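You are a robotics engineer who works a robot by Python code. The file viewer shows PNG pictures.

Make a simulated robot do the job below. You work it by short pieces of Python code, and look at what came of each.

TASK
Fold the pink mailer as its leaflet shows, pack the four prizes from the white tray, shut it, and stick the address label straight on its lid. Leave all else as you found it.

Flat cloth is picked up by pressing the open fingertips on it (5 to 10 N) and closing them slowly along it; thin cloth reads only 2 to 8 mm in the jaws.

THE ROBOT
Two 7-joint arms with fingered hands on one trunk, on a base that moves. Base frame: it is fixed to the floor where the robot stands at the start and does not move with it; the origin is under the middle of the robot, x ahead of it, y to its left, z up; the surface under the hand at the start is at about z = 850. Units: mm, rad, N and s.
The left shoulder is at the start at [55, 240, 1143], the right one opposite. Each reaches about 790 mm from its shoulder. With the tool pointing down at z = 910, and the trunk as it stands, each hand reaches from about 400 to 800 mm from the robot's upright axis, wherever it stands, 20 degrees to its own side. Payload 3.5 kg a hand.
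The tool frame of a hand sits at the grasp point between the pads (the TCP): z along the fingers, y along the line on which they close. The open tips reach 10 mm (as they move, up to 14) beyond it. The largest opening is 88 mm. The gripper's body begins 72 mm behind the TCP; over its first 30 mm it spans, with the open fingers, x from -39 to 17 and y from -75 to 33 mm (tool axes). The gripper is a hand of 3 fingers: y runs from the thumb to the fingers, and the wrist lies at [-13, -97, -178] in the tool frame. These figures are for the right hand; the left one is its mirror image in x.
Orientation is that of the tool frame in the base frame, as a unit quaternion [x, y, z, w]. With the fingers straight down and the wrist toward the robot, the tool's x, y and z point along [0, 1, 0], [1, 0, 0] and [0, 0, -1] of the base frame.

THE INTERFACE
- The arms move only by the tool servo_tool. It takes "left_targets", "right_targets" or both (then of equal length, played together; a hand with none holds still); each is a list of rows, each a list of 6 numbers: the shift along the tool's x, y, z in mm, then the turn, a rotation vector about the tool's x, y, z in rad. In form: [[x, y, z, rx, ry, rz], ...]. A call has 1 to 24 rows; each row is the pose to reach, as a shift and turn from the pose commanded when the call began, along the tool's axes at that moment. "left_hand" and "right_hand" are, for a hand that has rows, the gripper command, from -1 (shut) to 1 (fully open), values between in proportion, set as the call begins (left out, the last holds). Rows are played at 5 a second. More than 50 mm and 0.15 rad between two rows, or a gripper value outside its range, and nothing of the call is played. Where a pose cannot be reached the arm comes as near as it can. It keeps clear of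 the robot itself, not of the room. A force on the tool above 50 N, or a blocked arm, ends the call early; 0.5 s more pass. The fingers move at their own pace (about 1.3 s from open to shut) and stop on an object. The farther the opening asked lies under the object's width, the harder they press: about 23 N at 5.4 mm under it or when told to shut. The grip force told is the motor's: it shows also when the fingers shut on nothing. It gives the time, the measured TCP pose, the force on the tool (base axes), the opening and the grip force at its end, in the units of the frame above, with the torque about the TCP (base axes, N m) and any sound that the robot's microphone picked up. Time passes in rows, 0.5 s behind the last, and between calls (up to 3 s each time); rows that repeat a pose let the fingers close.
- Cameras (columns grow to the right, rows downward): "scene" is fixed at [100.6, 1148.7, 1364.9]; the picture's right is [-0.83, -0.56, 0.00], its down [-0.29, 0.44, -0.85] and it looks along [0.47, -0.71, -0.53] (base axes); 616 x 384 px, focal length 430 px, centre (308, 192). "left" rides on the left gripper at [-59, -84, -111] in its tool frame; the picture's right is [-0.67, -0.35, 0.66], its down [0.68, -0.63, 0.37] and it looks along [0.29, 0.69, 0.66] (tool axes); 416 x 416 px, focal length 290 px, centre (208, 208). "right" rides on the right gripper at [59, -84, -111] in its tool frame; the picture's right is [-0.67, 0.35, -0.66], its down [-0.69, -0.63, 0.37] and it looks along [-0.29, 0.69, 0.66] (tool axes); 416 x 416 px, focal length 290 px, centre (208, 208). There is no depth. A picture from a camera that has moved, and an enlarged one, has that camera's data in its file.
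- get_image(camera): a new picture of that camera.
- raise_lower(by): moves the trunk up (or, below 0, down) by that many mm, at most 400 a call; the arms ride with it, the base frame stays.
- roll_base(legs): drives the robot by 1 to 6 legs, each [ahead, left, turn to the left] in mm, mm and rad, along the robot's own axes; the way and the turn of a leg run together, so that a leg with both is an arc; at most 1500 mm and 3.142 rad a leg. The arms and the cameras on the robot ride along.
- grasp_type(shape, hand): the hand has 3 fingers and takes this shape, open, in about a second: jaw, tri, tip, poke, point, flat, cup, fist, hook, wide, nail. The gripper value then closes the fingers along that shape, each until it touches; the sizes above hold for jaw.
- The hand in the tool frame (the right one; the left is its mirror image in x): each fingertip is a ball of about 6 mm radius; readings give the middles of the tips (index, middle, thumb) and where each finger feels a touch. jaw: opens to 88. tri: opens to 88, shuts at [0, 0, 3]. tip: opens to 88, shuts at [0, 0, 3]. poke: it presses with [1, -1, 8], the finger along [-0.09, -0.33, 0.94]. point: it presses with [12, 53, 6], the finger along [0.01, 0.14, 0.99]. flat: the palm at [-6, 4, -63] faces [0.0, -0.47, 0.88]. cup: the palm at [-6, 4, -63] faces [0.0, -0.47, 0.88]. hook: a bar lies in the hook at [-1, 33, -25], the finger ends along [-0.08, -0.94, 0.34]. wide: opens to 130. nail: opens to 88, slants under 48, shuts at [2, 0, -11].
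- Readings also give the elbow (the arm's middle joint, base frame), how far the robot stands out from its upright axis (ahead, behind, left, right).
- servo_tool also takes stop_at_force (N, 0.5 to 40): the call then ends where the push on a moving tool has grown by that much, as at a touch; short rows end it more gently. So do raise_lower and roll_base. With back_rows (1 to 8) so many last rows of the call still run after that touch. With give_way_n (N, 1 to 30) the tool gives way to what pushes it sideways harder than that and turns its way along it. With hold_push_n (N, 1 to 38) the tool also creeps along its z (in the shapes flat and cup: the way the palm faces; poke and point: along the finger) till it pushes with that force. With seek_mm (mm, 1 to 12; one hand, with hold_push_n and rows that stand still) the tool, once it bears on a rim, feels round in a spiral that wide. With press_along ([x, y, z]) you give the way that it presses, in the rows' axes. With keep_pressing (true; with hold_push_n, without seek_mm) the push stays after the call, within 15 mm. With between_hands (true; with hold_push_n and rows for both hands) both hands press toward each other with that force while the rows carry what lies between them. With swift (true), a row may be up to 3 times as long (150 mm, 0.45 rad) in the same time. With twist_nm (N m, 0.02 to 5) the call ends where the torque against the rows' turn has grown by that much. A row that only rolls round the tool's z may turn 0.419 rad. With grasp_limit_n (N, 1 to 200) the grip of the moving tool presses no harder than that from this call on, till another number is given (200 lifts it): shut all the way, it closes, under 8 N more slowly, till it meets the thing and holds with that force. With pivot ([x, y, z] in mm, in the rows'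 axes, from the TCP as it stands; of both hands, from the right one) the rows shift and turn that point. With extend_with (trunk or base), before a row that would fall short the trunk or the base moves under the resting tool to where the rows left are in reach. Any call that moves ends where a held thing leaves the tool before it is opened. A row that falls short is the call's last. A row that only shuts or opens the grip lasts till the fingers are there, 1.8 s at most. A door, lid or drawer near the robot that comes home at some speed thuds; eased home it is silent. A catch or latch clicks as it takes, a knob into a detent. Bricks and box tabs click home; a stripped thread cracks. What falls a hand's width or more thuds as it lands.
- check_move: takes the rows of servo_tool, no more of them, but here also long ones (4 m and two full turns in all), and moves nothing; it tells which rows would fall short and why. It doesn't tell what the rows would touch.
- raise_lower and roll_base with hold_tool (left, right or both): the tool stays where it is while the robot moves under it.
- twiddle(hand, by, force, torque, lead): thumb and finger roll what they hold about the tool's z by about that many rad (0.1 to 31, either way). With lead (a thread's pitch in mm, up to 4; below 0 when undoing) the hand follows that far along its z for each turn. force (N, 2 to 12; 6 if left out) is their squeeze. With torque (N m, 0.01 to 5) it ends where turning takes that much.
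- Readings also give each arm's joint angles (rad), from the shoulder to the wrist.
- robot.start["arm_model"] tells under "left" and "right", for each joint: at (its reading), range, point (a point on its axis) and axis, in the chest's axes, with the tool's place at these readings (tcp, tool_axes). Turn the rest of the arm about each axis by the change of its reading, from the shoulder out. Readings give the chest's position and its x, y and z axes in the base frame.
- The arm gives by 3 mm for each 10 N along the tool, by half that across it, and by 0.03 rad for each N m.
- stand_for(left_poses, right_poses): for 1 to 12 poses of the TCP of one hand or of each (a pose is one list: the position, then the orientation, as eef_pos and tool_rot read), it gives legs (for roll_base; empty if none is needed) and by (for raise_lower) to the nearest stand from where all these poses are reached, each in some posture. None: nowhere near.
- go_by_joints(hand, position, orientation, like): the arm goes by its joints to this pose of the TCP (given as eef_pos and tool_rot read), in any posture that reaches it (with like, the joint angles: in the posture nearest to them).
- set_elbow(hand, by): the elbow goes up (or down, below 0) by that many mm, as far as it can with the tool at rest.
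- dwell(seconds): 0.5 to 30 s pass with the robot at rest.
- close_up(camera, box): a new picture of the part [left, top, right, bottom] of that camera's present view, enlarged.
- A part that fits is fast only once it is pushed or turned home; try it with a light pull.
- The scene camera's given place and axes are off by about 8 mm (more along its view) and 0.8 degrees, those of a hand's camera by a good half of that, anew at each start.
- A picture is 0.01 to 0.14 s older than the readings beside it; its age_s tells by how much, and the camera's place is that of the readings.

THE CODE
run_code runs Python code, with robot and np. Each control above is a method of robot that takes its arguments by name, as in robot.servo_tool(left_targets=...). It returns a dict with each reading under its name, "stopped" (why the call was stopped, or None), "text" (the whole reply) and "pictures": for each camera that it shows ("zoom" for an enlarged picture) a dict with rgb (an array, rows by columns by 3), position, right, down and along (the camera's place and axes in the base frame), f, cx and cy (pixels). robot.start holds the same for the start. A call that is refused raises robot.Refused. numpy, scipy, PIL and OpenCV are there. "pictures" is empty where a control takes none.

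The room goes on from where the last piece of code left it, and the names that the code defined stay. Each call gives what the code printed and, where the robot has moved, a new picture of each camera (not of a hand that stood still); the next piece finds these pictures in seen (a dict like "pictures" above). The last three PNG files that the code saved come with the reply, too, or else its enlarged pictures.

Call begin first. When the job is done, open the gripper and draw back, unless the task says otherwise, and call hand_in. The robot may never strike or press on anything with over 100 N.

Request:
begin()

```text
The code runs in /workdir/runs/start0.
clock: 0.0
left_eef_pos: [404.4, 349.1, 1097.4]
left_tool_rot: [0.708, 0.706, 0.0, 0.0]
left_contact_force: [0.2, 0.0, -1.1]
left_moment: [0.02, 0.03, 0.0]
left_finger_gap: 87.5
left_grip_force: 0.2
left_shape: jaw
left_fingertips: [[-4.2, 49.0, 1.7], [9.3, 49.8, 2.9], [0.5, -50.6, 1.7]]
left_joint angles: [0.18, 1.677, 0.426, 2.244, 1.995, -1.663, 1.279]
left_elbow: [97.4, 538.1, 1187.8]
right_eef_pos: [403.9, -30.5, 1088.0]
right_tool_rot: [0.707, 0.707, 0.0, -0.001]
right_contact_force: [0.4, 0.1, -0.8]
right_moment: [0.0, 0.01, -0.01]
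right_finger_gap: 87.5
right_grip_force: 0.1
right_shape: jaw
right_fingertips: [[5.0, 49.3, 1.5], [-8.6, 50.2, 2.3], [0.2, -50.2, 0.4]]
right_joint angles: [2.011, 0.869, -1.309, 2.218, -2.419, 1.934, -1.97]
right_elbow: [331.0, -329.7, 1289.5]
trunk travel left (down, up): [-225.0, 230.0]
robot x, y, heading: [-2.6, 2.0, -0.0]
stands out: [468.0, 230.0, 606.0, 384.0]
chest position: [15.0, 0.5, 1147.9]
chest axes: [[0.9898, -0.0002, -0.1422], [0.0, 1.0, -0.0012], [0.1422, 0.0012, 0.9898]]
at 0 s; pictures: scene, right, left
```

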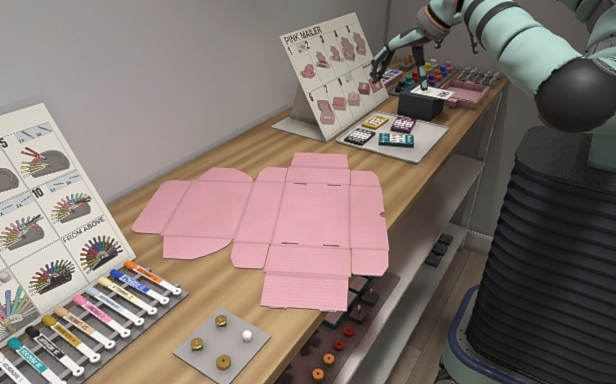

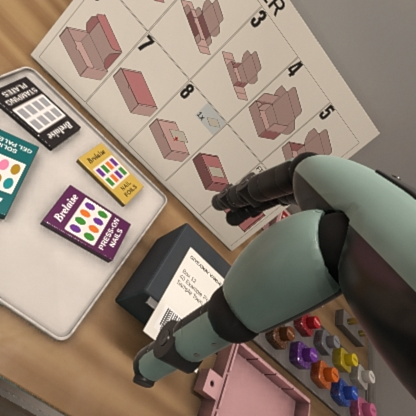

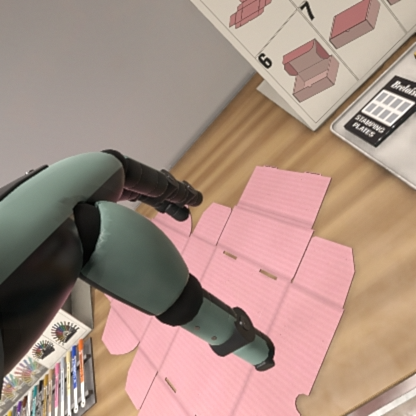

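```python
import numpy as np, json
from PIL import Image
print(robot.start.keys())
print(robot.start['arm_model'])
for k,v in robot.start['pictures'].items():
    print(k, {a:b for a,b in v.items() if a!='rgb'})
r=robot.close_up(camera='scene', box=[270,5,400,145])
print(r['text'])
Image.fromarray(r['pictures']['zoom']['rgb']).save('a.png')
r=robot.close_up(camera='scene', box=[120,130,410,320])
Image.fromarray(r['pictures']['zoom']['rgb']).save('b.png')
r=robot.close_up(camera='right', box=[30,0,380,260])
Image.fromarray(r['pictures']['zoom']['rgb']).save('c.png')
```

```text
dict_keys(['stopped', 'text', 'clock', 'left_eef_pos', 'left_tool_rot', 'left_contact_force', 'left_moment', 'left_finger_gap', 'left_grip_force', 'left_shape', 'left_fingertips', 'left_joint angles', 'left_elbow', 'right_eef_pos', 'right_tool_rot', 'right_contact_force', 'right_moment', 'right_finger_gap', 'right_grip_force', 'right_shape', 'right_fingertips', 'right_joint angles', 'right_elbow', 'trunk travel left (down, up)', 'robot x, y, heading', 'stands out', 'chest position', 'chest axes', 'pictures', 'arm_model'])
{'left': {'at': [0.17907, 1.67813, 0.42603, 2.24449, 1.99509, -1.66312, 1.27863], 'range': [[-1.15192, 2.96706], [-0.40143, 2.56563], [-2.56563, 2.56563], [0.03491, 2.51327], [-2.86234, 2.86234], [-2.86234, 2.86234], [-3.00197, 3.00197]], 'point': [[36.9, 171.6, 1.1], [40.5, 238.9, 1.5], [43.5, 328.7, 11.5], [74.4, 535.4, 51.2], [146.8, 493.0, 97.7], [267.7, 358.7, 169.5], [306.8, 358.8, 130.8]], 'axis': [[0.0009, -0.955, -0.2967], [0.9836, -0.0527, 0.1725], [-0.0337, -0.9932, -0.1113], [0.5679, 0.0726, -0.8199], [-0.6217, 0.6906, -0.3695], [-0.9391, -0.2483, -0.2377], [-0.7105, -0.0009, 0.7037]], 'slides': [False, False, False, False, False, False, False], 'tcp': [389.1, 346.3,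 7.4], 'tool_axes': [[0.0007, 1.0, 0.002], [0.9896, -0.001, 0.1439], [0.1439, 0.0019, -0.9896]]}, 'right': {'at': [2.01114, 0.86987, -1.30935, 2.21884, -2.41885, 1.9347, -1.97117], 'range': [[-1.15192, 2.96706], [-0.40143, 2.56563], [-2.56563, 2.56563], [0.03491, 2.51327], [-2.86234, 2.86234], [-2.86234, 2.86234], [-3.00197, 3.00197]], 'point': [[37.0, -174.4, 0.7], [55.0, -233.4, 27.8], [123.7, -270.4, 73.3], [294.4, -330.5, 185.2], [302.5, -234.9, 186.8], [269.2, -45.5, 158.3], [308.2, -45.5, 119.5]], 'axis': [[-0.0006, -0.9557, 0.2944], [0.4285, -0.2662, -0.8634], [0.7604, -0.4098, 0.5038], [-0.5401, 0.0317, 0.841], [-0.1715, 0.9742, -0.1468], [-0.2069, 0.3387, -0.9179], [0.7099, 0.0016, -0.7044]], 'slides': [False, False, False, False, False, False, False], 'tcp': [390.5, -32.5, -3.9], 'tool_axes': [[-0.0008, 1.0, 0.0015], [0.9897, 0.0006, 0.143], [0.143, 0.0016, -0.9897]]}}
scene {'position': array([ 100.6, 1148.7, 1364.9]), 'right': array([-0.8298, -0.558 ,  0.    ]), 'down': array([-0.2937,  0.4368, -0.8502]), 'along': array([ 0.4745, -0.7055, -0.5264]), 'f': 429.7, 'cx': 308.0, 'cy': 192.0, 'age_s': 0.048}
right {'position': array([ 318.2,   29.2, 1198.3]), 'right': array([ 0.3497, -0.6692,  0.6557]), 'down': array([-0.6292, -0.6863, -0.3649]), 'along': array([ 0.6942, -0.2849, -0.661 ]), 'f': 290.5, 'cx': 208.0, 'cy': 208.0, 'age_s': 0.053}
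left {'position': array([ 318.7,  289.7, 1209.2]), 'right': array([-0.3495, -0.6706, -0.6545]), 'down': array([-0.6282,  0.6859, -0.3672]), 'along': array([ 0.6951,  0.2827, -0.6609]), 'f': 290.5, 'cx': 208.0, 'cy': 208.0, 'age_s': 0.039}
2.74 times; it has an f, cx and cy of its own
at 0 s; pictures: a.png, b.png, c.png
```

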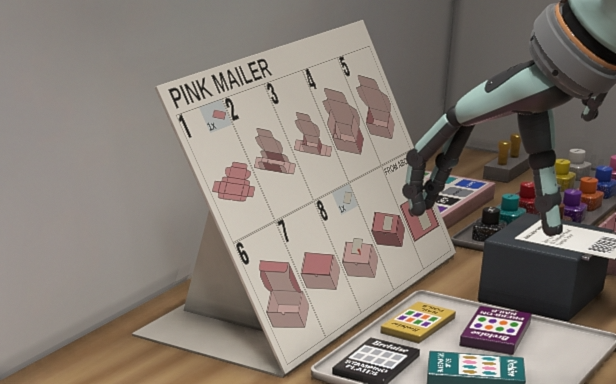

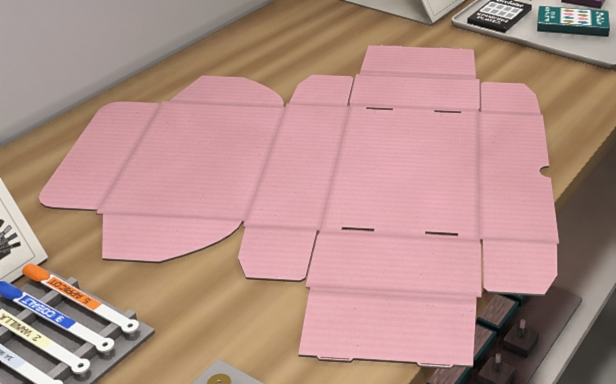

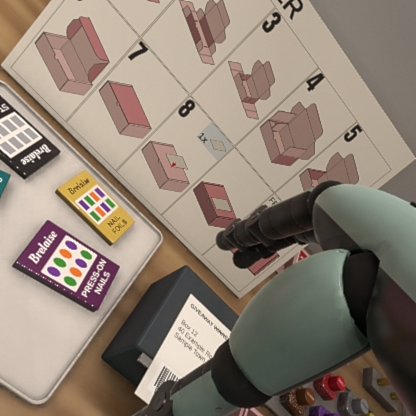

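```python
import cv2
from scipy.spatial.transform import Rotation as Rot
from scipy.spatial.transform import Slerp
np.set_printoptions(precision=1, suppress=True, linewidth=150)
def ray(c,u,v):
    d=c['along']+c['right']*(u-c['cx'])/c['f']+c['down']*(v-c['cy'])/c['f']
    return d/np.linalg.norm(d)
def bp(c,u,v,z=850):
    d=ray(c,u,v); t=(z-c['position'][2])/d[2]
    return c['position']+t*d
def proj(c,P):
    P=np.asarray(P,float)-c['position']
    w=P@c['along']
    return np.stack([c['cx']+c['f']*(P@c['right'])/w, c['cy']+c['f']*(P@c['down'])/w],-1)
def tri(obs):
    A=np.zeros((3,3));b=np.zeros(3)
    for c,u,v in obs:
        d=ray(c,u,v);M=np.eye(3)-np.outer(d,d);A+=M;b+=M@c['position']
    P=np.linalg.solve(A,b)
    res=[np.linalg.norm(np.cross(P-c['position'],ray(c,u,v))) for c,u,v in obs]
    return P,res
def ortho(c,x0,x1,y0,y1,z=850,s=1.5,grid=50):
    # image: up = +x, left = +y
    W=int((y1-y0)*s);H=int((x1-x0)*s)
    yy=y1-(np.arange(W)+.5)/s; xx=x1-(np.arange(H)+.5)/s
    Y,X=np.meshgrid(yy,xx)
    P=np.stack([X,Y,np.full_like(X,z)],-1)
    uv=proj(c,P).astype(np.float32)
    bad=((P-c['position'])@c['along'])<=1
    uv[bad]=-10
    im=cv2.remap(c['rgb'],uv[...,0]-.5,uv[...,1]-.5,cv2.INTER_CUBIC)
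    im=np.ascontiguousarray(im)
    if grid:
        for x in range(int(np.ceil(x0/grid))*grid,int(x1)+1,grid):
            r=int((x1-x)*s); cv2.putText(im,str(x),(2,r-2),0,0.4,(255,255,0),1)
            for y in range(int(np.ceil(y0/grid))*grid,int(y1)+1,grid):
                cc=int((y1-y)*s); cv2.drawMarker(im,(cc,r),(0,0,255),cv2.MARKER_CROSS,7,1)
        for y in range(int(np.ceil(y0/grid))*grid,int(y1)+1,grid):
            cc=int((y1-y)*s); cv2.putText(im,str(y),(cc+2,12),0,0.4,(255,255,0),1)
    return im
def save(im,n): Image.fromarray(np.ascontiguousarray(im)).save(n)
P0=robot.start['pictures']
save(ortho(P0['scene'],250,900,-400,900,s=1.0),'a.png')
save(ortho(P0['left'],250,900,0,700,s=1.2),'b.png')
save(ortho(P0['right'],250,900,-400,300,s=1.2),'c.png')
```

```text
at 0 s; pictures: a.png, b.png, c.png
```

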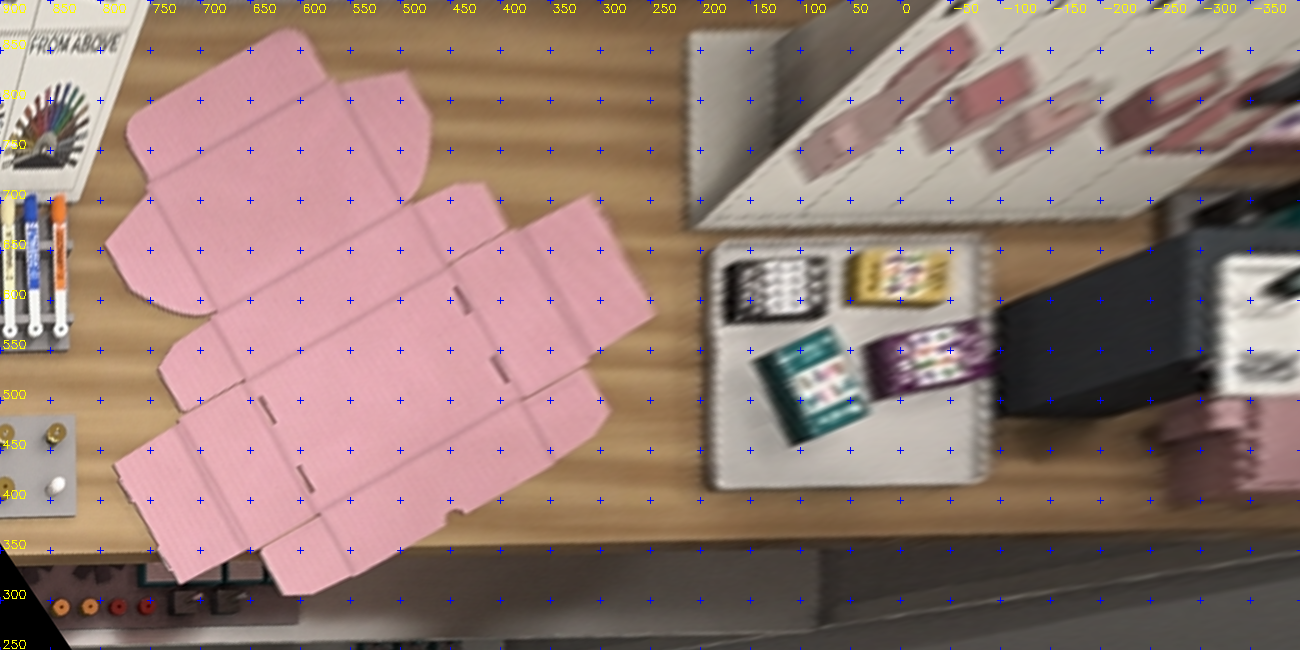

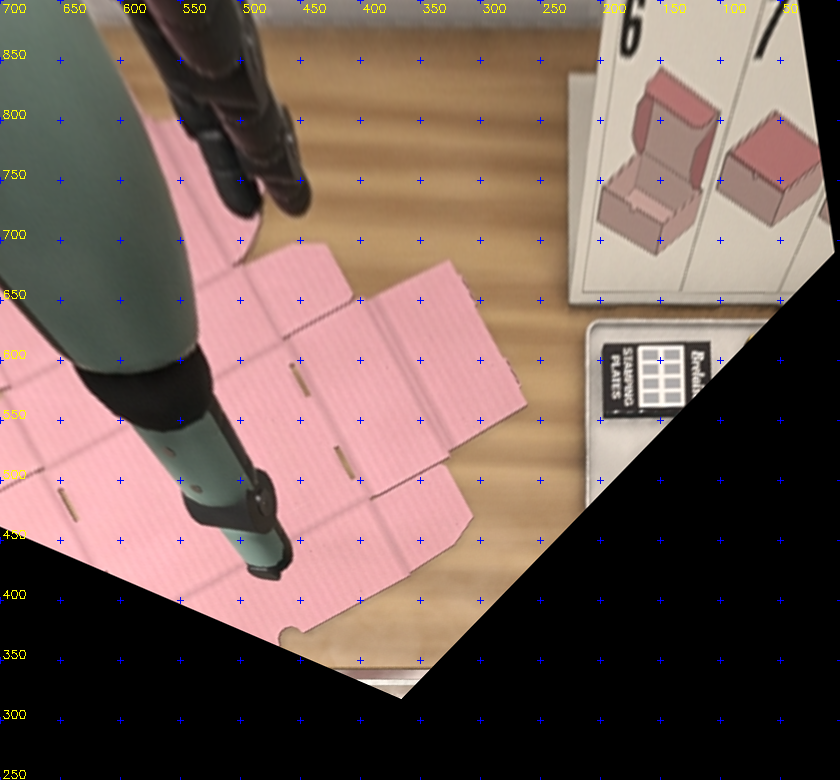

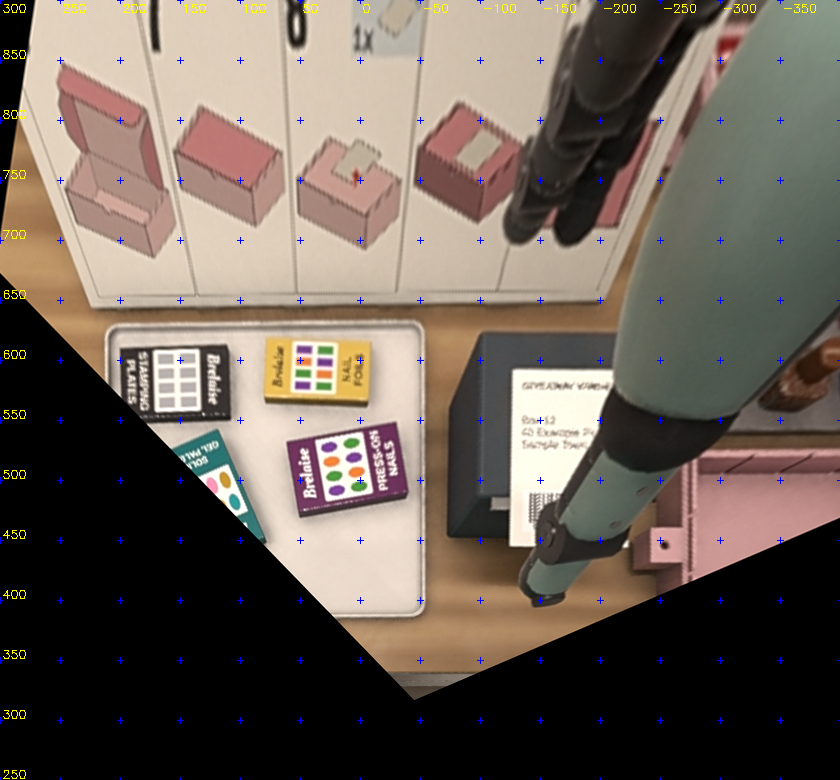

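```python
ST={'r':robot.start}
def upd(r):
    ST['r']=r; return r
def pose(h):
    r=ST['r']; return np.array(r[h+'_eef_pos'],float), Rot.from_quat(r[h+'_tool_rot'])
def brief(r=None,hands=('left','right')):
    r=r or ST['r']
    s=f"t={r['clock']} stopped={r['stopped']}"
    for h in hands:
        R=Rot.from_quat(r[h+'_tool_rot']).as_matrix()
        s+=f"\n {h}: p={r[h+'_eef_pos']} y={np.round(R[:,1],2).tolist()} z={np.round(R[:,2],2).tolist()} F={r[h+'_contact_force']} gap={r[h+'_finger_gap']} gf={r[h+'_grip_force']}"
    known=set(robot.start.keys())
    for k in r:
        if k not in known: s+=f"\n {k}: {r[k]}"
    print(s)
def rel(p0,R0,p,R):
    return list(R0.inv().apply(np.asarray(p,float)-p0))+list((R0.inv()*R).as_rotvec())
def interp(p0,R0,p1,R1,n):
    sl=Slerp([0,1],Rot.concatenate([R0,R1]))
    return [(p0+(np.asarray(p1,float)-p0)*t,sl(t)) for t in np.arange(1,n+1)/n]
def nsteps(p0,R0,p1,R1,step,astep):
    return max(1,int(np.ceil(np.linalg.norm(np.asarray(p1,float)-p0)/step)),int(np.ceil((R0.inv()*R1).magnitude()/astep)))
def play(paths,grip=None,**kw):
    # paths: {hand:[(p,R),...]} absolute poses, same length
    n=len(next(iter(paths.values()))); i=0; r=None
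    base={h:pose(h) for h in paths}
    while i<n:
        a={}
        for h,pp in paths.items():
            p0,R0=base[h]
            a[h+'_targets']=[[float(x) for x in rel(p0,R0,p,R)] for p,R in pp[i:i+24]]
            if grip and h in grip and grip[h] is not None: a[h+'_hand']=float(grip[h])
            base[h]=pp[min(i+24,n)-1]
        r=upd(robot.servo_tool(**a,**kw)); i+=24
        if r['stopped']: break
    return r
def move(h,p=None,R=None,step=35,astep=0.11,grip=None,hold=0,**kw):
    p0,R0=pose(h)
    p=p0 if p is None else np.asarray(p,float); R=R0 if R is None else R
    pp=interp(p0,R0,p,R,nsteps(p0,R0,p,R,step,astep))
    pp+= [pp[-1]]*hold
    return play({h:pp},{h:grip},**kw)
def via(h,wps,step=35,astep=0.11,grip=None,hold=0,**kw):
    p0,R0=pose(h); pp=[]
    for p,R in wps:
        p=np.asarray(p,float); R=R0 if R is None else R
        pp+=interp(p0,R0,p,R,nsteps(p0,R0,p,R,step,astep)); p0,R0=p,R
    pp+= [pp[-1]]*hold
    return play({h:pp},{h:grip},**kw)
def move2(L,Rr,step=35,astep=0.11,grip=None,**kw):
    T={'left':L,'right':Rr}
    n=max(nsteps(*pose(h),*T[h],step,astep) for h in T)
    return play({h:interp(*pose(h),*T[h],n) for h in T},grip,**kw)
def check(h,wps):
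    p0,R0=pose(h)
    r=robot.check_move(**{h+'_targets':[[float(x) for x in rel(p0,R0,p,R)] for p,R in wps]})
    return r['text']
def Ryz(y,z):
    z=np.asarray(z,float);z=z/np.linalg.norm(z);y=np.asarray(y,float);y=y-z*(y@z);y/=np.linalg.norm(y)
    return Rot.from_matrix(np.stack([np.cross(y,z),y,z],1))
RD=Ryz([1,0,0],[0,0,-1])
def Rz(d): return Rot.from_euler('z',d,degrees=True)
def Ry(d): return Rot.from_euler('y',d,degrees=True)
def Rx(d): return Rot.from_euler('x',d,degrees=True)
def img(c):
    return robot.get_image(camera=c)['pictures'][c]
def zoom(c,box):
    return robot.close_up(camera=c,box=[int(b) for b in box])['pictures']['zoom']
r=move('right',[470,-40,1130],Ry(-15)*RD)
brief()
print(r['text'])
```

```text
t=1.2 stopped=None
 left: p=[404.3, 349.1, 1097.5] y=[1.0, -0.0, -0.0] z=[-0.0, -0.0, -1.0] F=[0.8, 0.2, 0.1] gap=87.5 gf=0.1
 right: p=[470.6, -38.2, 1126.1] y=[0.97, 0.0, 0.26] z=[0.26, 0.0, -0.97] F=[0.1, -0.5, 0.4] gap=87.6 gf=0.1
 right joints allow a turn about the tool's z of: [5.411, -1.047]
clock: 1.2
left_eef_pos: [404.3, 349.1, 1097.5]
left_tool_rot: [0.708, 0.706, -0.001, 0.0]
left_contact_force: [0.8, 0.2, 0.1]
left_moment: [-0.02, 0.03, 0.0]
left_finger_gap: 87.5
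left_grip_force: 0.1
left_shape: jaw
left_fingertips: [[-4.2, 49.0, 1.7], [9.3, 49.8, 2.9], [0.5, -50.6, 1.7]]
left_joint angles: [0.178, 1.679, 0.428, 2.244, 1.998, -1.663, 1.279]
left_elbow: [94.2, 534.6, 1189.0]
right_eef_pos: [470.6, -38.2, 1126.1]
right_tool_rot: [0.7, 0.702, 0.091, 0.091]
right_contact_force: [0.1, -0.5, 0.4]
right_moment: [0.01, 0.03, -0.02]
right_finger_gap: 87.6
right_grip_force: 0.1
right_shape: jaw
right_fingertips: [[5.0, 49.3, 1.5], [-8.6, 50.2, 2.3], [0.2, -50.2, 0.4]]
right_joint angles: [2.077, 0.923, -1.393, 2.159, -2.611, 1.857, -2.002]
right_elbow: [319.0, -338.9, 1309.3]
right joints allow a turn about the tool's z of: [5.411, -1.047]
trunk travel left (down, up): [-225.0, 230.0]
robot x, y, heading: [-2.6, 2.0, -0.0]
stands out: [529.0, 230.0, 607.0, 396.0]
chest position: [15.1, 0.6, 1147.9]
chest axes: [[0.9898, -0.0002, -0.1423], [0.0, 1.0, -0.0013], [0.1423, 0.0013, 0.9898]]
at 1 s; pictures: scene, right
```

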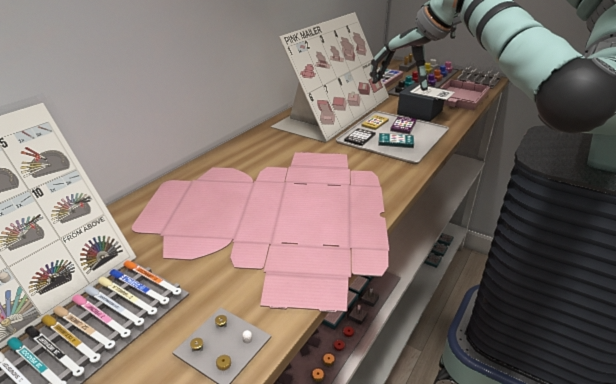

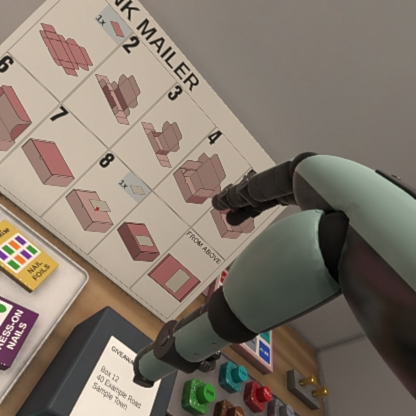

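```python
def upright(c,scale=2):
    im=Image.fromarray(c['rgb'])
    # direction of world up in the picture
    ang=np.degrees(np.arctan2(c['right'][2],-c['down'][2]))
    im=im.resize((im.width*scale,im.height*scale),Image.LANCZOS)
    return np.array(im.rotate(ang,Image.BICUBIC,expand=False))
ims=[]
for (u,v) in [(68,48),(118,98),(162,145),(198,182),(48,162),(92,208),(138,241),(175,277)]:
    z=zoom('right',[max(0,u-42),max(0,v-42),max(0,u-42)+84,max(0,v-42)+84])
    ims.append(upright(z,1))
print(ims[0].shape)
save(np.vstack([np.hstack(ims[:2]),np.hstack(ims[2:4])]),'a.png')
save(np.vstack([np.hstack(ims[4:6]),np.hstack(ims[6:8])]),'b.png')
```

```text
(416, 416, 3)
at 1 s; pictures: a.png, b.png
```

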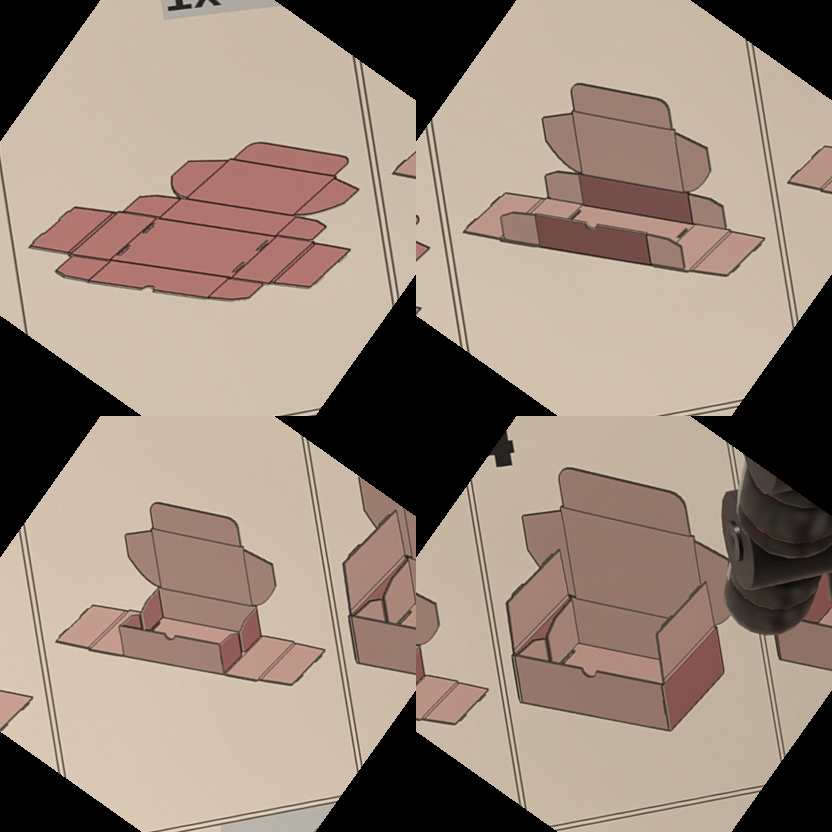

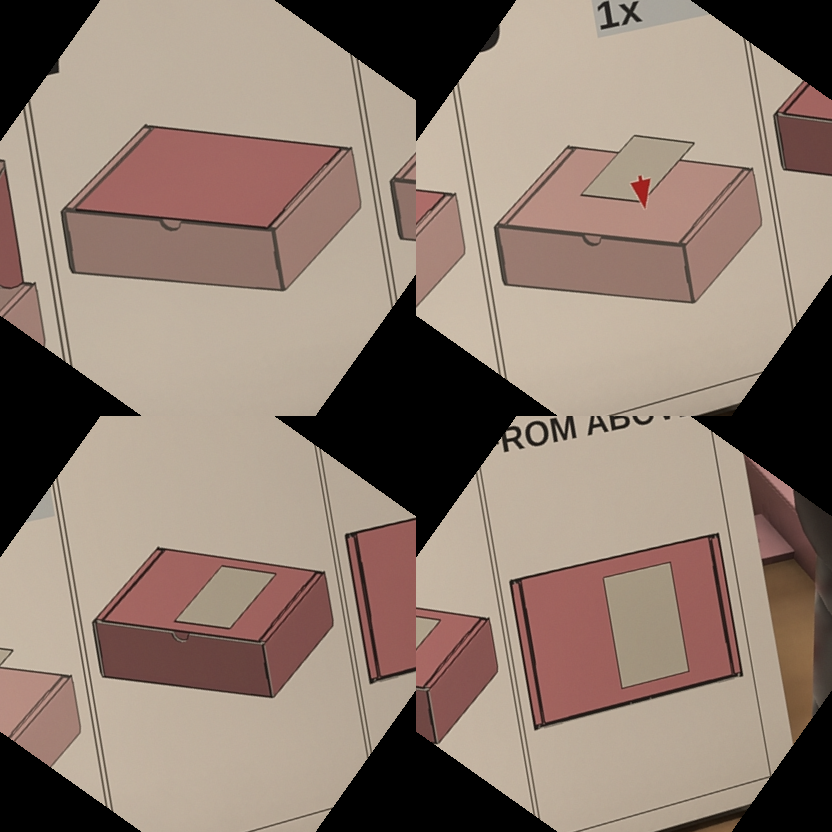

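```python
cA=img('right')
z6=zoom('left',[268,28,352,112])
move('right',[470,-140,1130],Ry(-15)*RD); brief()
cB=img('right')
z5=zoom('right',[120,105,204,189])
save(np.hstack([upright(z6,1),upright(z5,1)]),'a.png')
```

```text
t=3.1 stopped=None
 left: p=[404.3, 348.7, 1097.6] y=[1.0, -0.0, -0.0] z=[-0.0, -0.0, -1.0] F=[0.8, -0.6, 0.0] gap=87.5 gf=0.0
 right: p=[467.2, -139.2, 1134.8] y=[0.97, -0.0, 0.26] z=[0.26, -0.0, -0.97] F=[-0.4, -0.3, -0.1] gap=87.6 gf=0.0
 right joints allow a turn about the tool's z of: [5.76, -0.873]
at 3 s; pictures: scene, right, a.png
```

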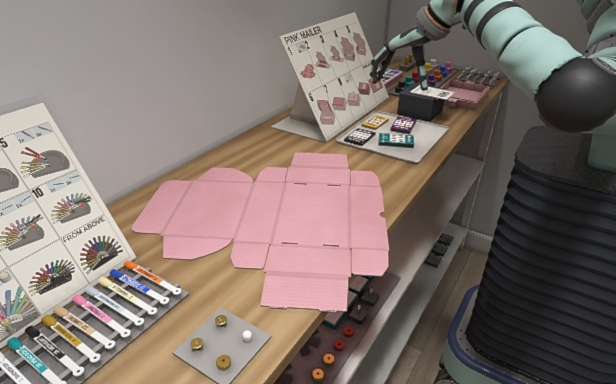

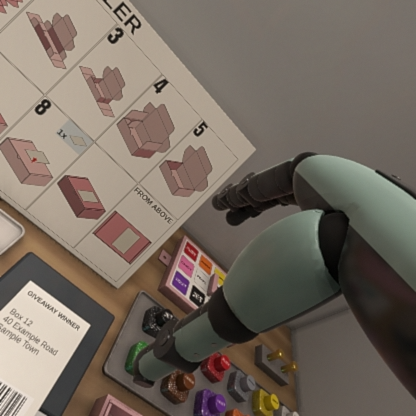

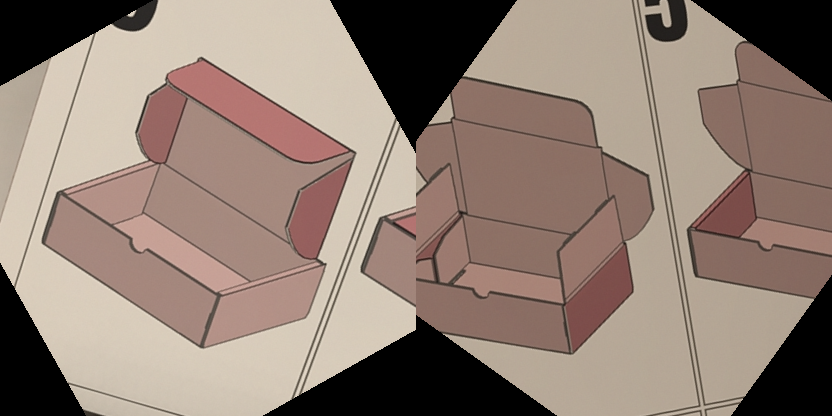

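```python
z5=zoom('right',[148,128,228,208])
zA=zoom('right',[84,197,164,277])
save(np.hstack([upright(z5,2),upright(zA,2)]),'a.png')
zL=zoom('right',[0,240,176,416])
save(zL['rgb'],'b.png')
zS=zoom('scene',[380,70,480,135])
save(zS['rgb'],'c.png')
```

```text
at 3 s; pictures: a.png, b.png, c.png
```

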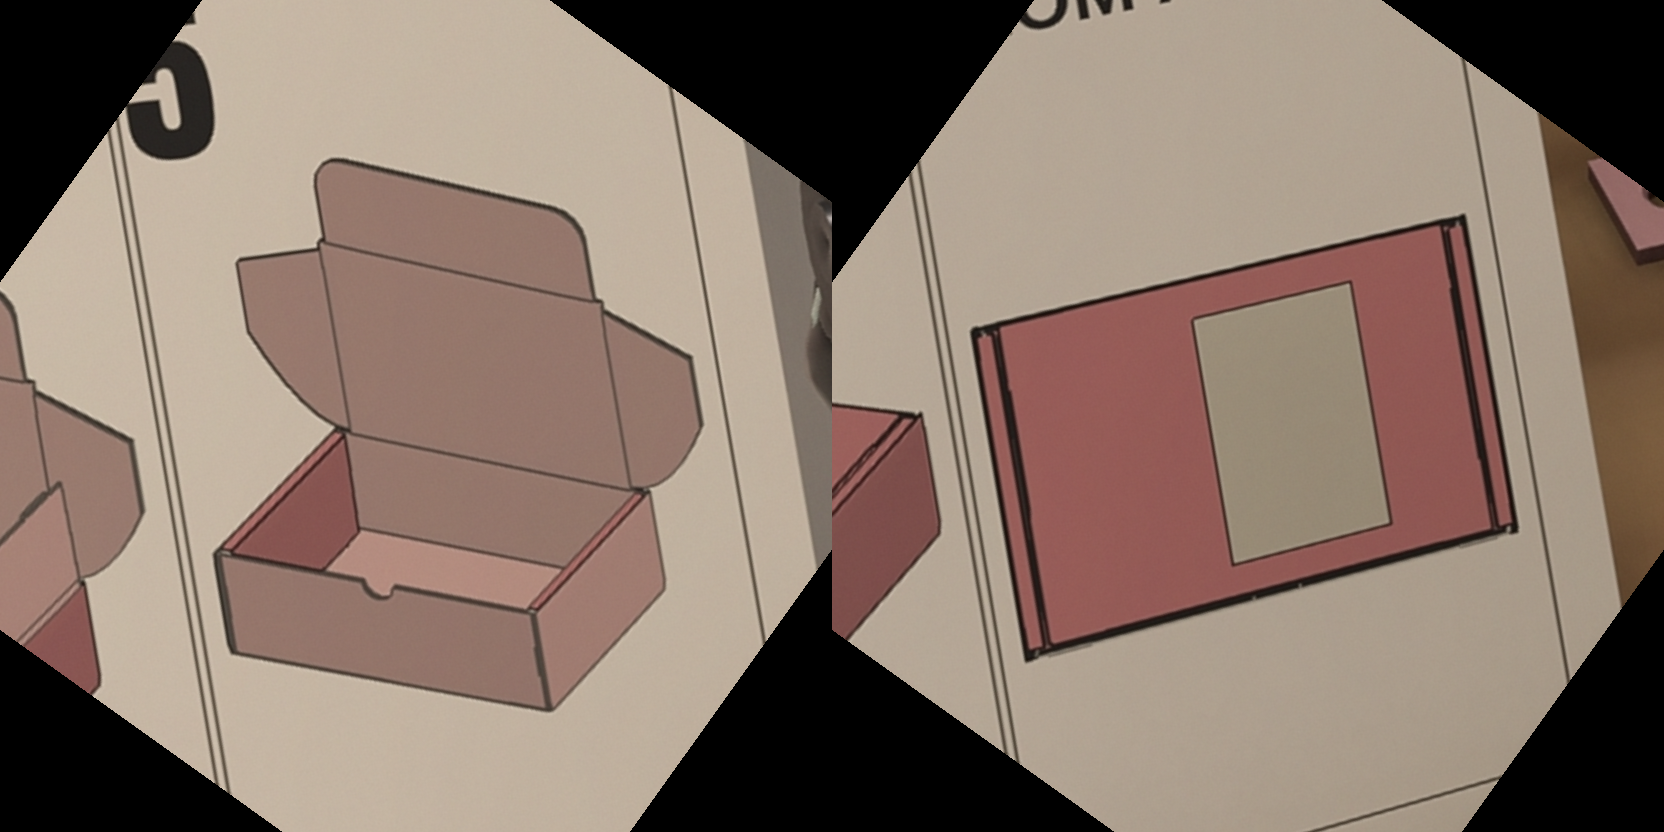

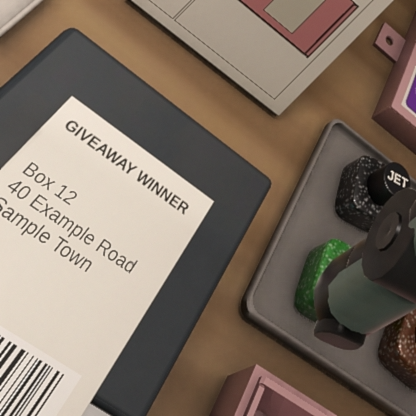

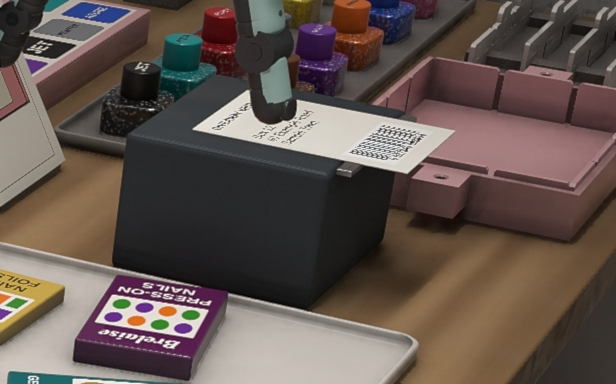

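```python
def mosaic(cam,box,k=4):
    # returns a high-res virtual camera of the box made from several close-ups
    c=img(cam); H,W=c['rgb'].shape[:2]
    w,h=W//k,H//k
    x0,y0,x1,y1=box
    out=np.zeros(((y1-y0)*k,(x1-x0)*k,3),np.uint8)
    for y in range(y0,y1,h):
        for x in range(x0,x1,w):
            xa=min(x,W-w);ya=min(y,H-h)
            z=zoom(cam,[xa,ya,xa+w,ya+h])
            s=z['f']/c['f']
            M=np.array([[k/s,0,((c['cx']-x0)*k-z['cx']*k/s)+0.5*k/s-0.5],[0,k/s,((c['cy']-y0)*k-z['cy']*k/s)+0.5*k/s-0.5]])
            t=cv2.warpAffine(z['rgb'],M,(out.shape[1],out.shape[0]),flags=cv2.INTER_LINEAR,borderMode=cv2.BORDER_REPLICATE)
            m=cv2.warpAffine(np.ones(z['rgb'].shape[:2],np.uint8),M,(out.shape[1],out.shape[0]),flags=cv2.INTER_NEAREST)>0
            out[m]=t[m]
    d=dict(c); d['rgb']=out; d['f']=c['f']*k; d['cx']=(c['cx']-x0)*k; d['cy']=(c['cy']-y0)*k
    return d
S0=mosaic('scene',[110,135,418,327],4)
save(S0['rgb'],'a.png')
save(ortho(S0,280,900,220,850,z=852,s=2),'b.png')
SALL0=mosaic('scene',[0,0,616,384],2)
save(SALL0['rgb'],'start_scene.png')
```

```text
at 3 s; pictures: a.png, b.png, start_scene.png
```

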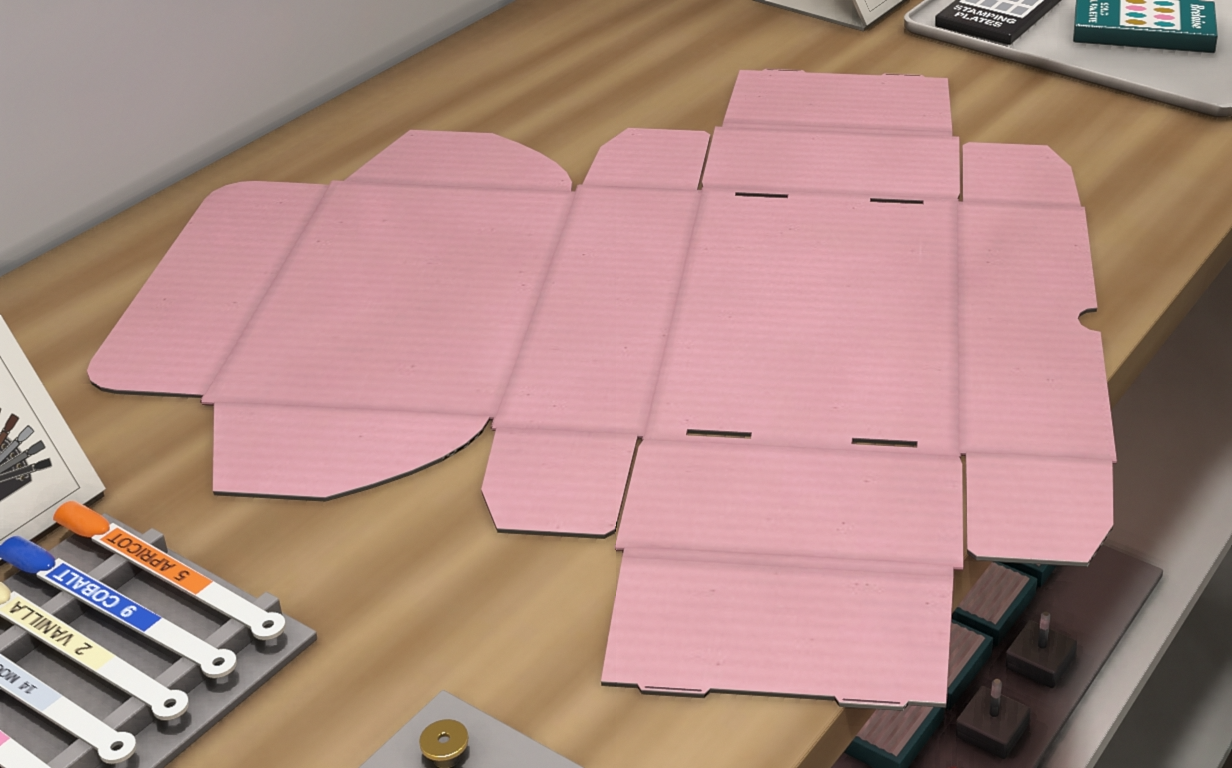

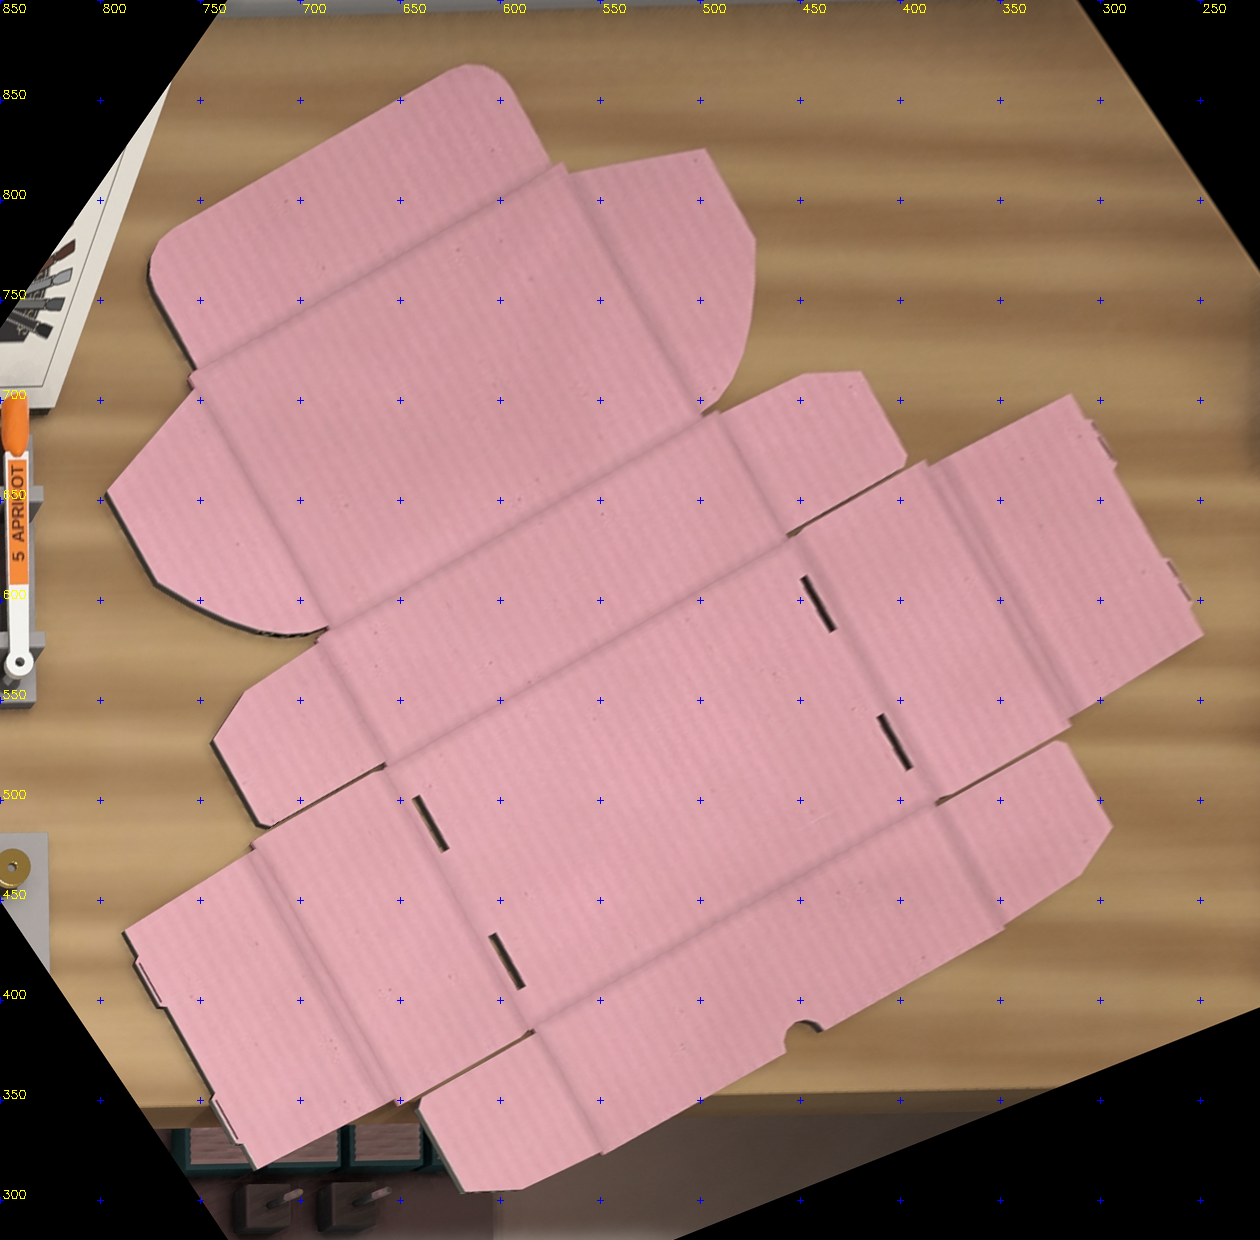

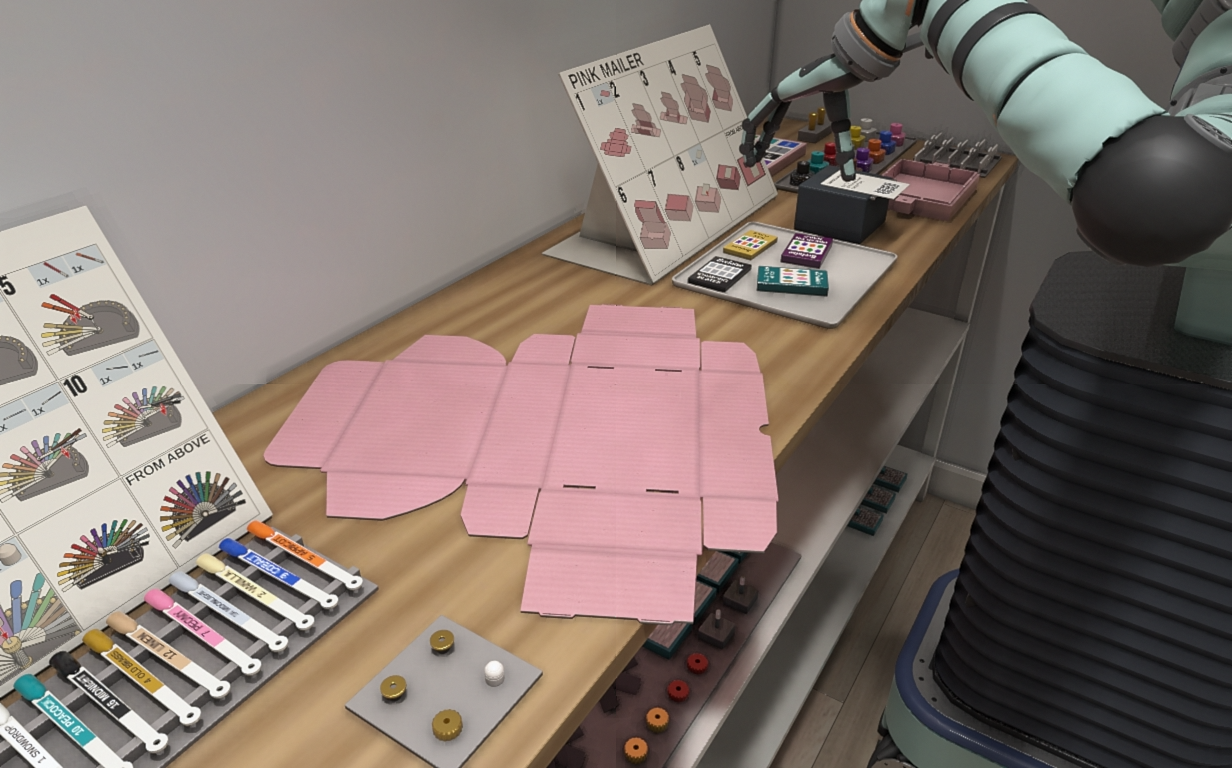

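```python
CAL=[]
def snap(h):
    c=mosaic(h,[0,0,416,416],2); p,R=pose(h)
    CAL.append(dict(h=h,c=c,p=p,R=R))
    return c
poses_r=[([450,-100,1080],Rz(20)*RD),([450,-30,1040],Rz(35)*Ry(10)*RD),([470,60,1060],Rz(-10)*RD),([450,-120,1060],Rz(55)*RD),([480,20,1100],Rz(10)*Ry(20)*RD),([440,-60,1060],Rx(15)*RD)]
for p,R in poses_r:
    print(check('right',[(p,R)]))
poses_l=[([430,280,1080],Rz(-35)*RD),([450,300,1060],Rz(-60)*RD),([470,230,1060],Rz(-20)*Ry(10)*RD),([470,150,1060],Rz(0)*RD),([480,250,1100],Rz(-30)*Ry(20)*RD),([440,330,1060],Rz(-20)*Rx(-15)*RD)]
for p,R in poses_l:
    print(check('left',[(p,R)]))
```

```text
every row is in reach
right fingertips at the last pose, as now bent (base frame): [[495.0, -81.0, 1077.0], [501.0, -94.0, 1076.0], [404.0, -120.0, 1078.0]]
every row is in reach
right fingertips at the last pose, as now bent (base frame): [[487.0, -1.0, 1029.0], [496.0, -12.0, 1028.0], [410.0, -61.0, 1047.0]]
every row is in reach
right fingertips at the last pose, as now bent (base frame): [[520.0, 54.0, 1058.0], [518.0, 40.0, 1057.0], [421.0, 66.0, 1058.0]]
right hand would fall short: row 1 (row 1: joint 7 at its end (1 is at the shoulder); short by 7.0 mm and 0.087 rad; another posture of the arm reaches the last pose; with extend_with the robot looks for a place from which the rows are in reach)
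right fingertips at the last pose, as now bent (base frame): [[475.0, -80.0, 1057.0], [487.0, -87.0, 1056.0], [422.0, -164.0, 1058.0]]
every row is in reach
right fingertips at the last pose, as now bent (base frame): [[524.0, 30.0, 1081.0], [527.0, 16.0, 1080.0], [434.0, 9.0, 1116.0]]
every row is in reach
right fingertips at the last pose, as now bent (base frame): [[490.0, -57.0, 1059.0], [491.0, -71.0, 1054.0], [391.0, -63.0, 1058.0]]
every row is in reach
left fingertips at the last pose, as now bent (base frame): [[466.0, 247.0, 1079.0], [475.0, 258.0, 1078.0], [387.0, 308.0, 1080.0]]
every row is in reach
left fingertips at the last pose, as now bent (base frame): [[469.0, 255.0, 1059.0], [481.0, 261.0, 1058.0], [423.0, 343.0, 1060.0]]
every row is in reach
left fingertips at the last pose, as now bent (base frame): [[512.0, 209.0, 1051.0], [517.0, 221.0, 1049.0], [422.0, 246.0, 1069.0]]
every row is in reach
left fingertips at the last pose, as now bent (base frame): [[518.0, 145.0, 1059.0], [519.0, 159.0, 1058.0], [419.0, 149.0, 1060.0]]
every row is in reach
left fingertips at the last pose, as now bent (base frame): [[515.0, 223.0, 1082.0], [523.0, 234.0, 1081.0], [437.0, 273.0, 1117.0]]
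every row is in reach
left fingertips at the last pose, as now bent (base frame): [[483.0, 308.0, 1061.0], [488.0, 320.0, 1056.0], [391.0, 346.0, 1060.0]]
at 3 s; pictures: scene
```

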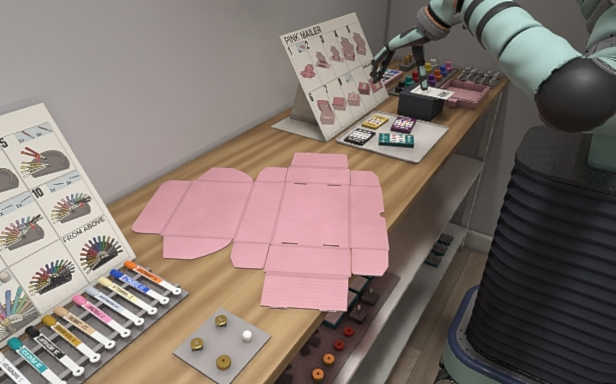

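```python
poses_r[3]=([450,-120,1060],Rz(42)*RD)
for p,R in poses_r:
    r=move('right',p,R,hold=2); upd(robot.dwell(seconds=0.7)); snap('right'); brief(hands=['right'])
move('right',[430,-230,1100],RD)
for p,R in poses_l:
    r=move('left',p,R,hold=2); upd(robot.dwell(seconds=0.7)); snap('left'); brief(hands=['left'])
th=[cv2.resize(k['c']['rgb'],(416,416),interpolation=cv2.INTER_AREA) for k in CAL]
save(np.vstack([np.hstack(th[i*4:i*4+4]) for i in range(3)]),'a.png')
```

```text
t=5.4 stopped=None
 right: p=[449.8, -102.3, 1081.0] y=[0.94, 0.34, 0.0] z=[0.0, -0.0, -1.0] F=[0.1, 0.5, 0.5] gap=87.6 gf=0.0
 left_mean force: [0.01, 0.05, -0.07]
 right_mean force: [-0.09, -0.34, -0.19]
t=7.4 stopped=None
 right: p=[451.6, -30.8, 1038.7] y=[0.8, 0.57, -0.17] z=[-0.14, -0.1, -0.99] F=[0.0, -0.8, -0.5] gap=87.6 gf=0.1
 left_mean force: [0.01, 0.17, 0.09]
 right_mean force: [-0.1, -0.35, 0.05]
t=10.3 stopped=None
 right: p=[469.4, 59.6, 1059.0] y=[0.98, -0.18, 0.0] z=[-0.0, -0.01, -1.0] F=[-0.2, 0.2, -0.4] gap=87.6 gf=0.1
 left_mean force: [0.29, 0.13, -0.04]
 right_mean force: [0.21, 0.33, 0.08]
t=14.0 stopped=None
 right: p=[449.3, -119.5, 1057.3] y=[0.74, 0.67, -0.0] z=[-0.0, -0.0, -1.0] F=[-0.3, 0.3, 0.3] gap=87.6 gf=0.1
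 left_mean force: [-0.15, 0.34, -0.12]
 right_mean force: [-0.01, 0.03, -0.23]
t=16.6 stopped=None
 right: p=[481.2, 17.7, 1103.0] y=[0.93, 0.17, -0.34] z=[-0.33, -0.06, -0.94] F=[0.1, -0.4, -0.3] gap=87.6 gf=0.1
 left_mean force: [0.05, -0.04, 0.15]
 right_mean force: [0.07, -0.2, -0.22]
t=19.1 stopped=None
 right: p=[439.2, -58.3, 1058.8] y=[1.0, 0.0, -0.0] z=[-0.0, 0.26, -0.97] F=[0.0, 0.7, -0.5] gap=87.6 gf=0.1
 left_mean force: [-0.22, -0.28, -0.12]
 right_mean force: [-0.09, 0.23, 0.07]
t=23.9 stopped=None
 left: p=[431.1, 281.5, 1079.2] y=[0.82, -0.57, 0.0] z=[0.0, -0.0, -1.0] F=[-0.4, 0.4, -0.1] gap=87.5 gf=0.0
 left_mean force: [-0.07, -0.01, 0.07]
 right_mean force: [-0.15, -0.11, 0.29]
t=26.3 stopped=None
 left: p=[449.3, 300.6, 1061.1] y=[0.5, -0.87, -0.0] z=[-0.0, 0.0, -1.0] F=[0.7, -0.5, -0.4] gap=87.5 gf=0.0
 left_mean force: [-0.09, 0.36, -0.39]
 right_mean force: [-0.04, -0.01, -0.14]
t=29.0 stopped=None
 left: p=[469.5, 226.9, 1062.0] y=[0.93, -0.34, -0.17] z=[-0.16, 0.06, -0.99] F=[-0.4, 0.3, 0.4] gap=87.5 gf=0.0
 left_mean force: [0.25, -0.36, 0.17]
 right_mean force: [-0.33, 0.04, -0.01]
t=31.1 stopped=None
 left: p=[469.9, 150.7, 1058.7] y=[1.0, -0.0, 0.0] z=[0.0, 0.0, -1.0] F=[-0.5, 0.4, -0.1] gap=87.5 gf=0.0
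 left_mean force: [0.09, 0.06, -0.16]
 right_mean force: [-0.09, -0.21, -0.01]
t=33.6 stopped=None
 left: p=[480.8, 250.3, 1100.5] y=[0.82, -0.47, -0.34] z=[-0.3, 0.17, -0.94] F=[0.6, 0.1, -0.3] gap=87.5 gf=0.1
 left_mean force: [0.05, -0.17, 0.13]
 right_mean force: [0.18, 0.34, -0.24]
t=36.0 stopped=None
 left: p=[440.1, 331.9, 1059.3] y=[0.94, -0.35, 0.0] z=[-0.09, -0.25, -0.97] F=[-0.4, -0.9, -0.5] gap=87.5 gf=0.0
 left_mean force: [0.0, -0.22, 0.31]
 right_mean force: [-0.29, -0.18, -0.08]
at 36 s; pictures: scene, right, left, a.png
```

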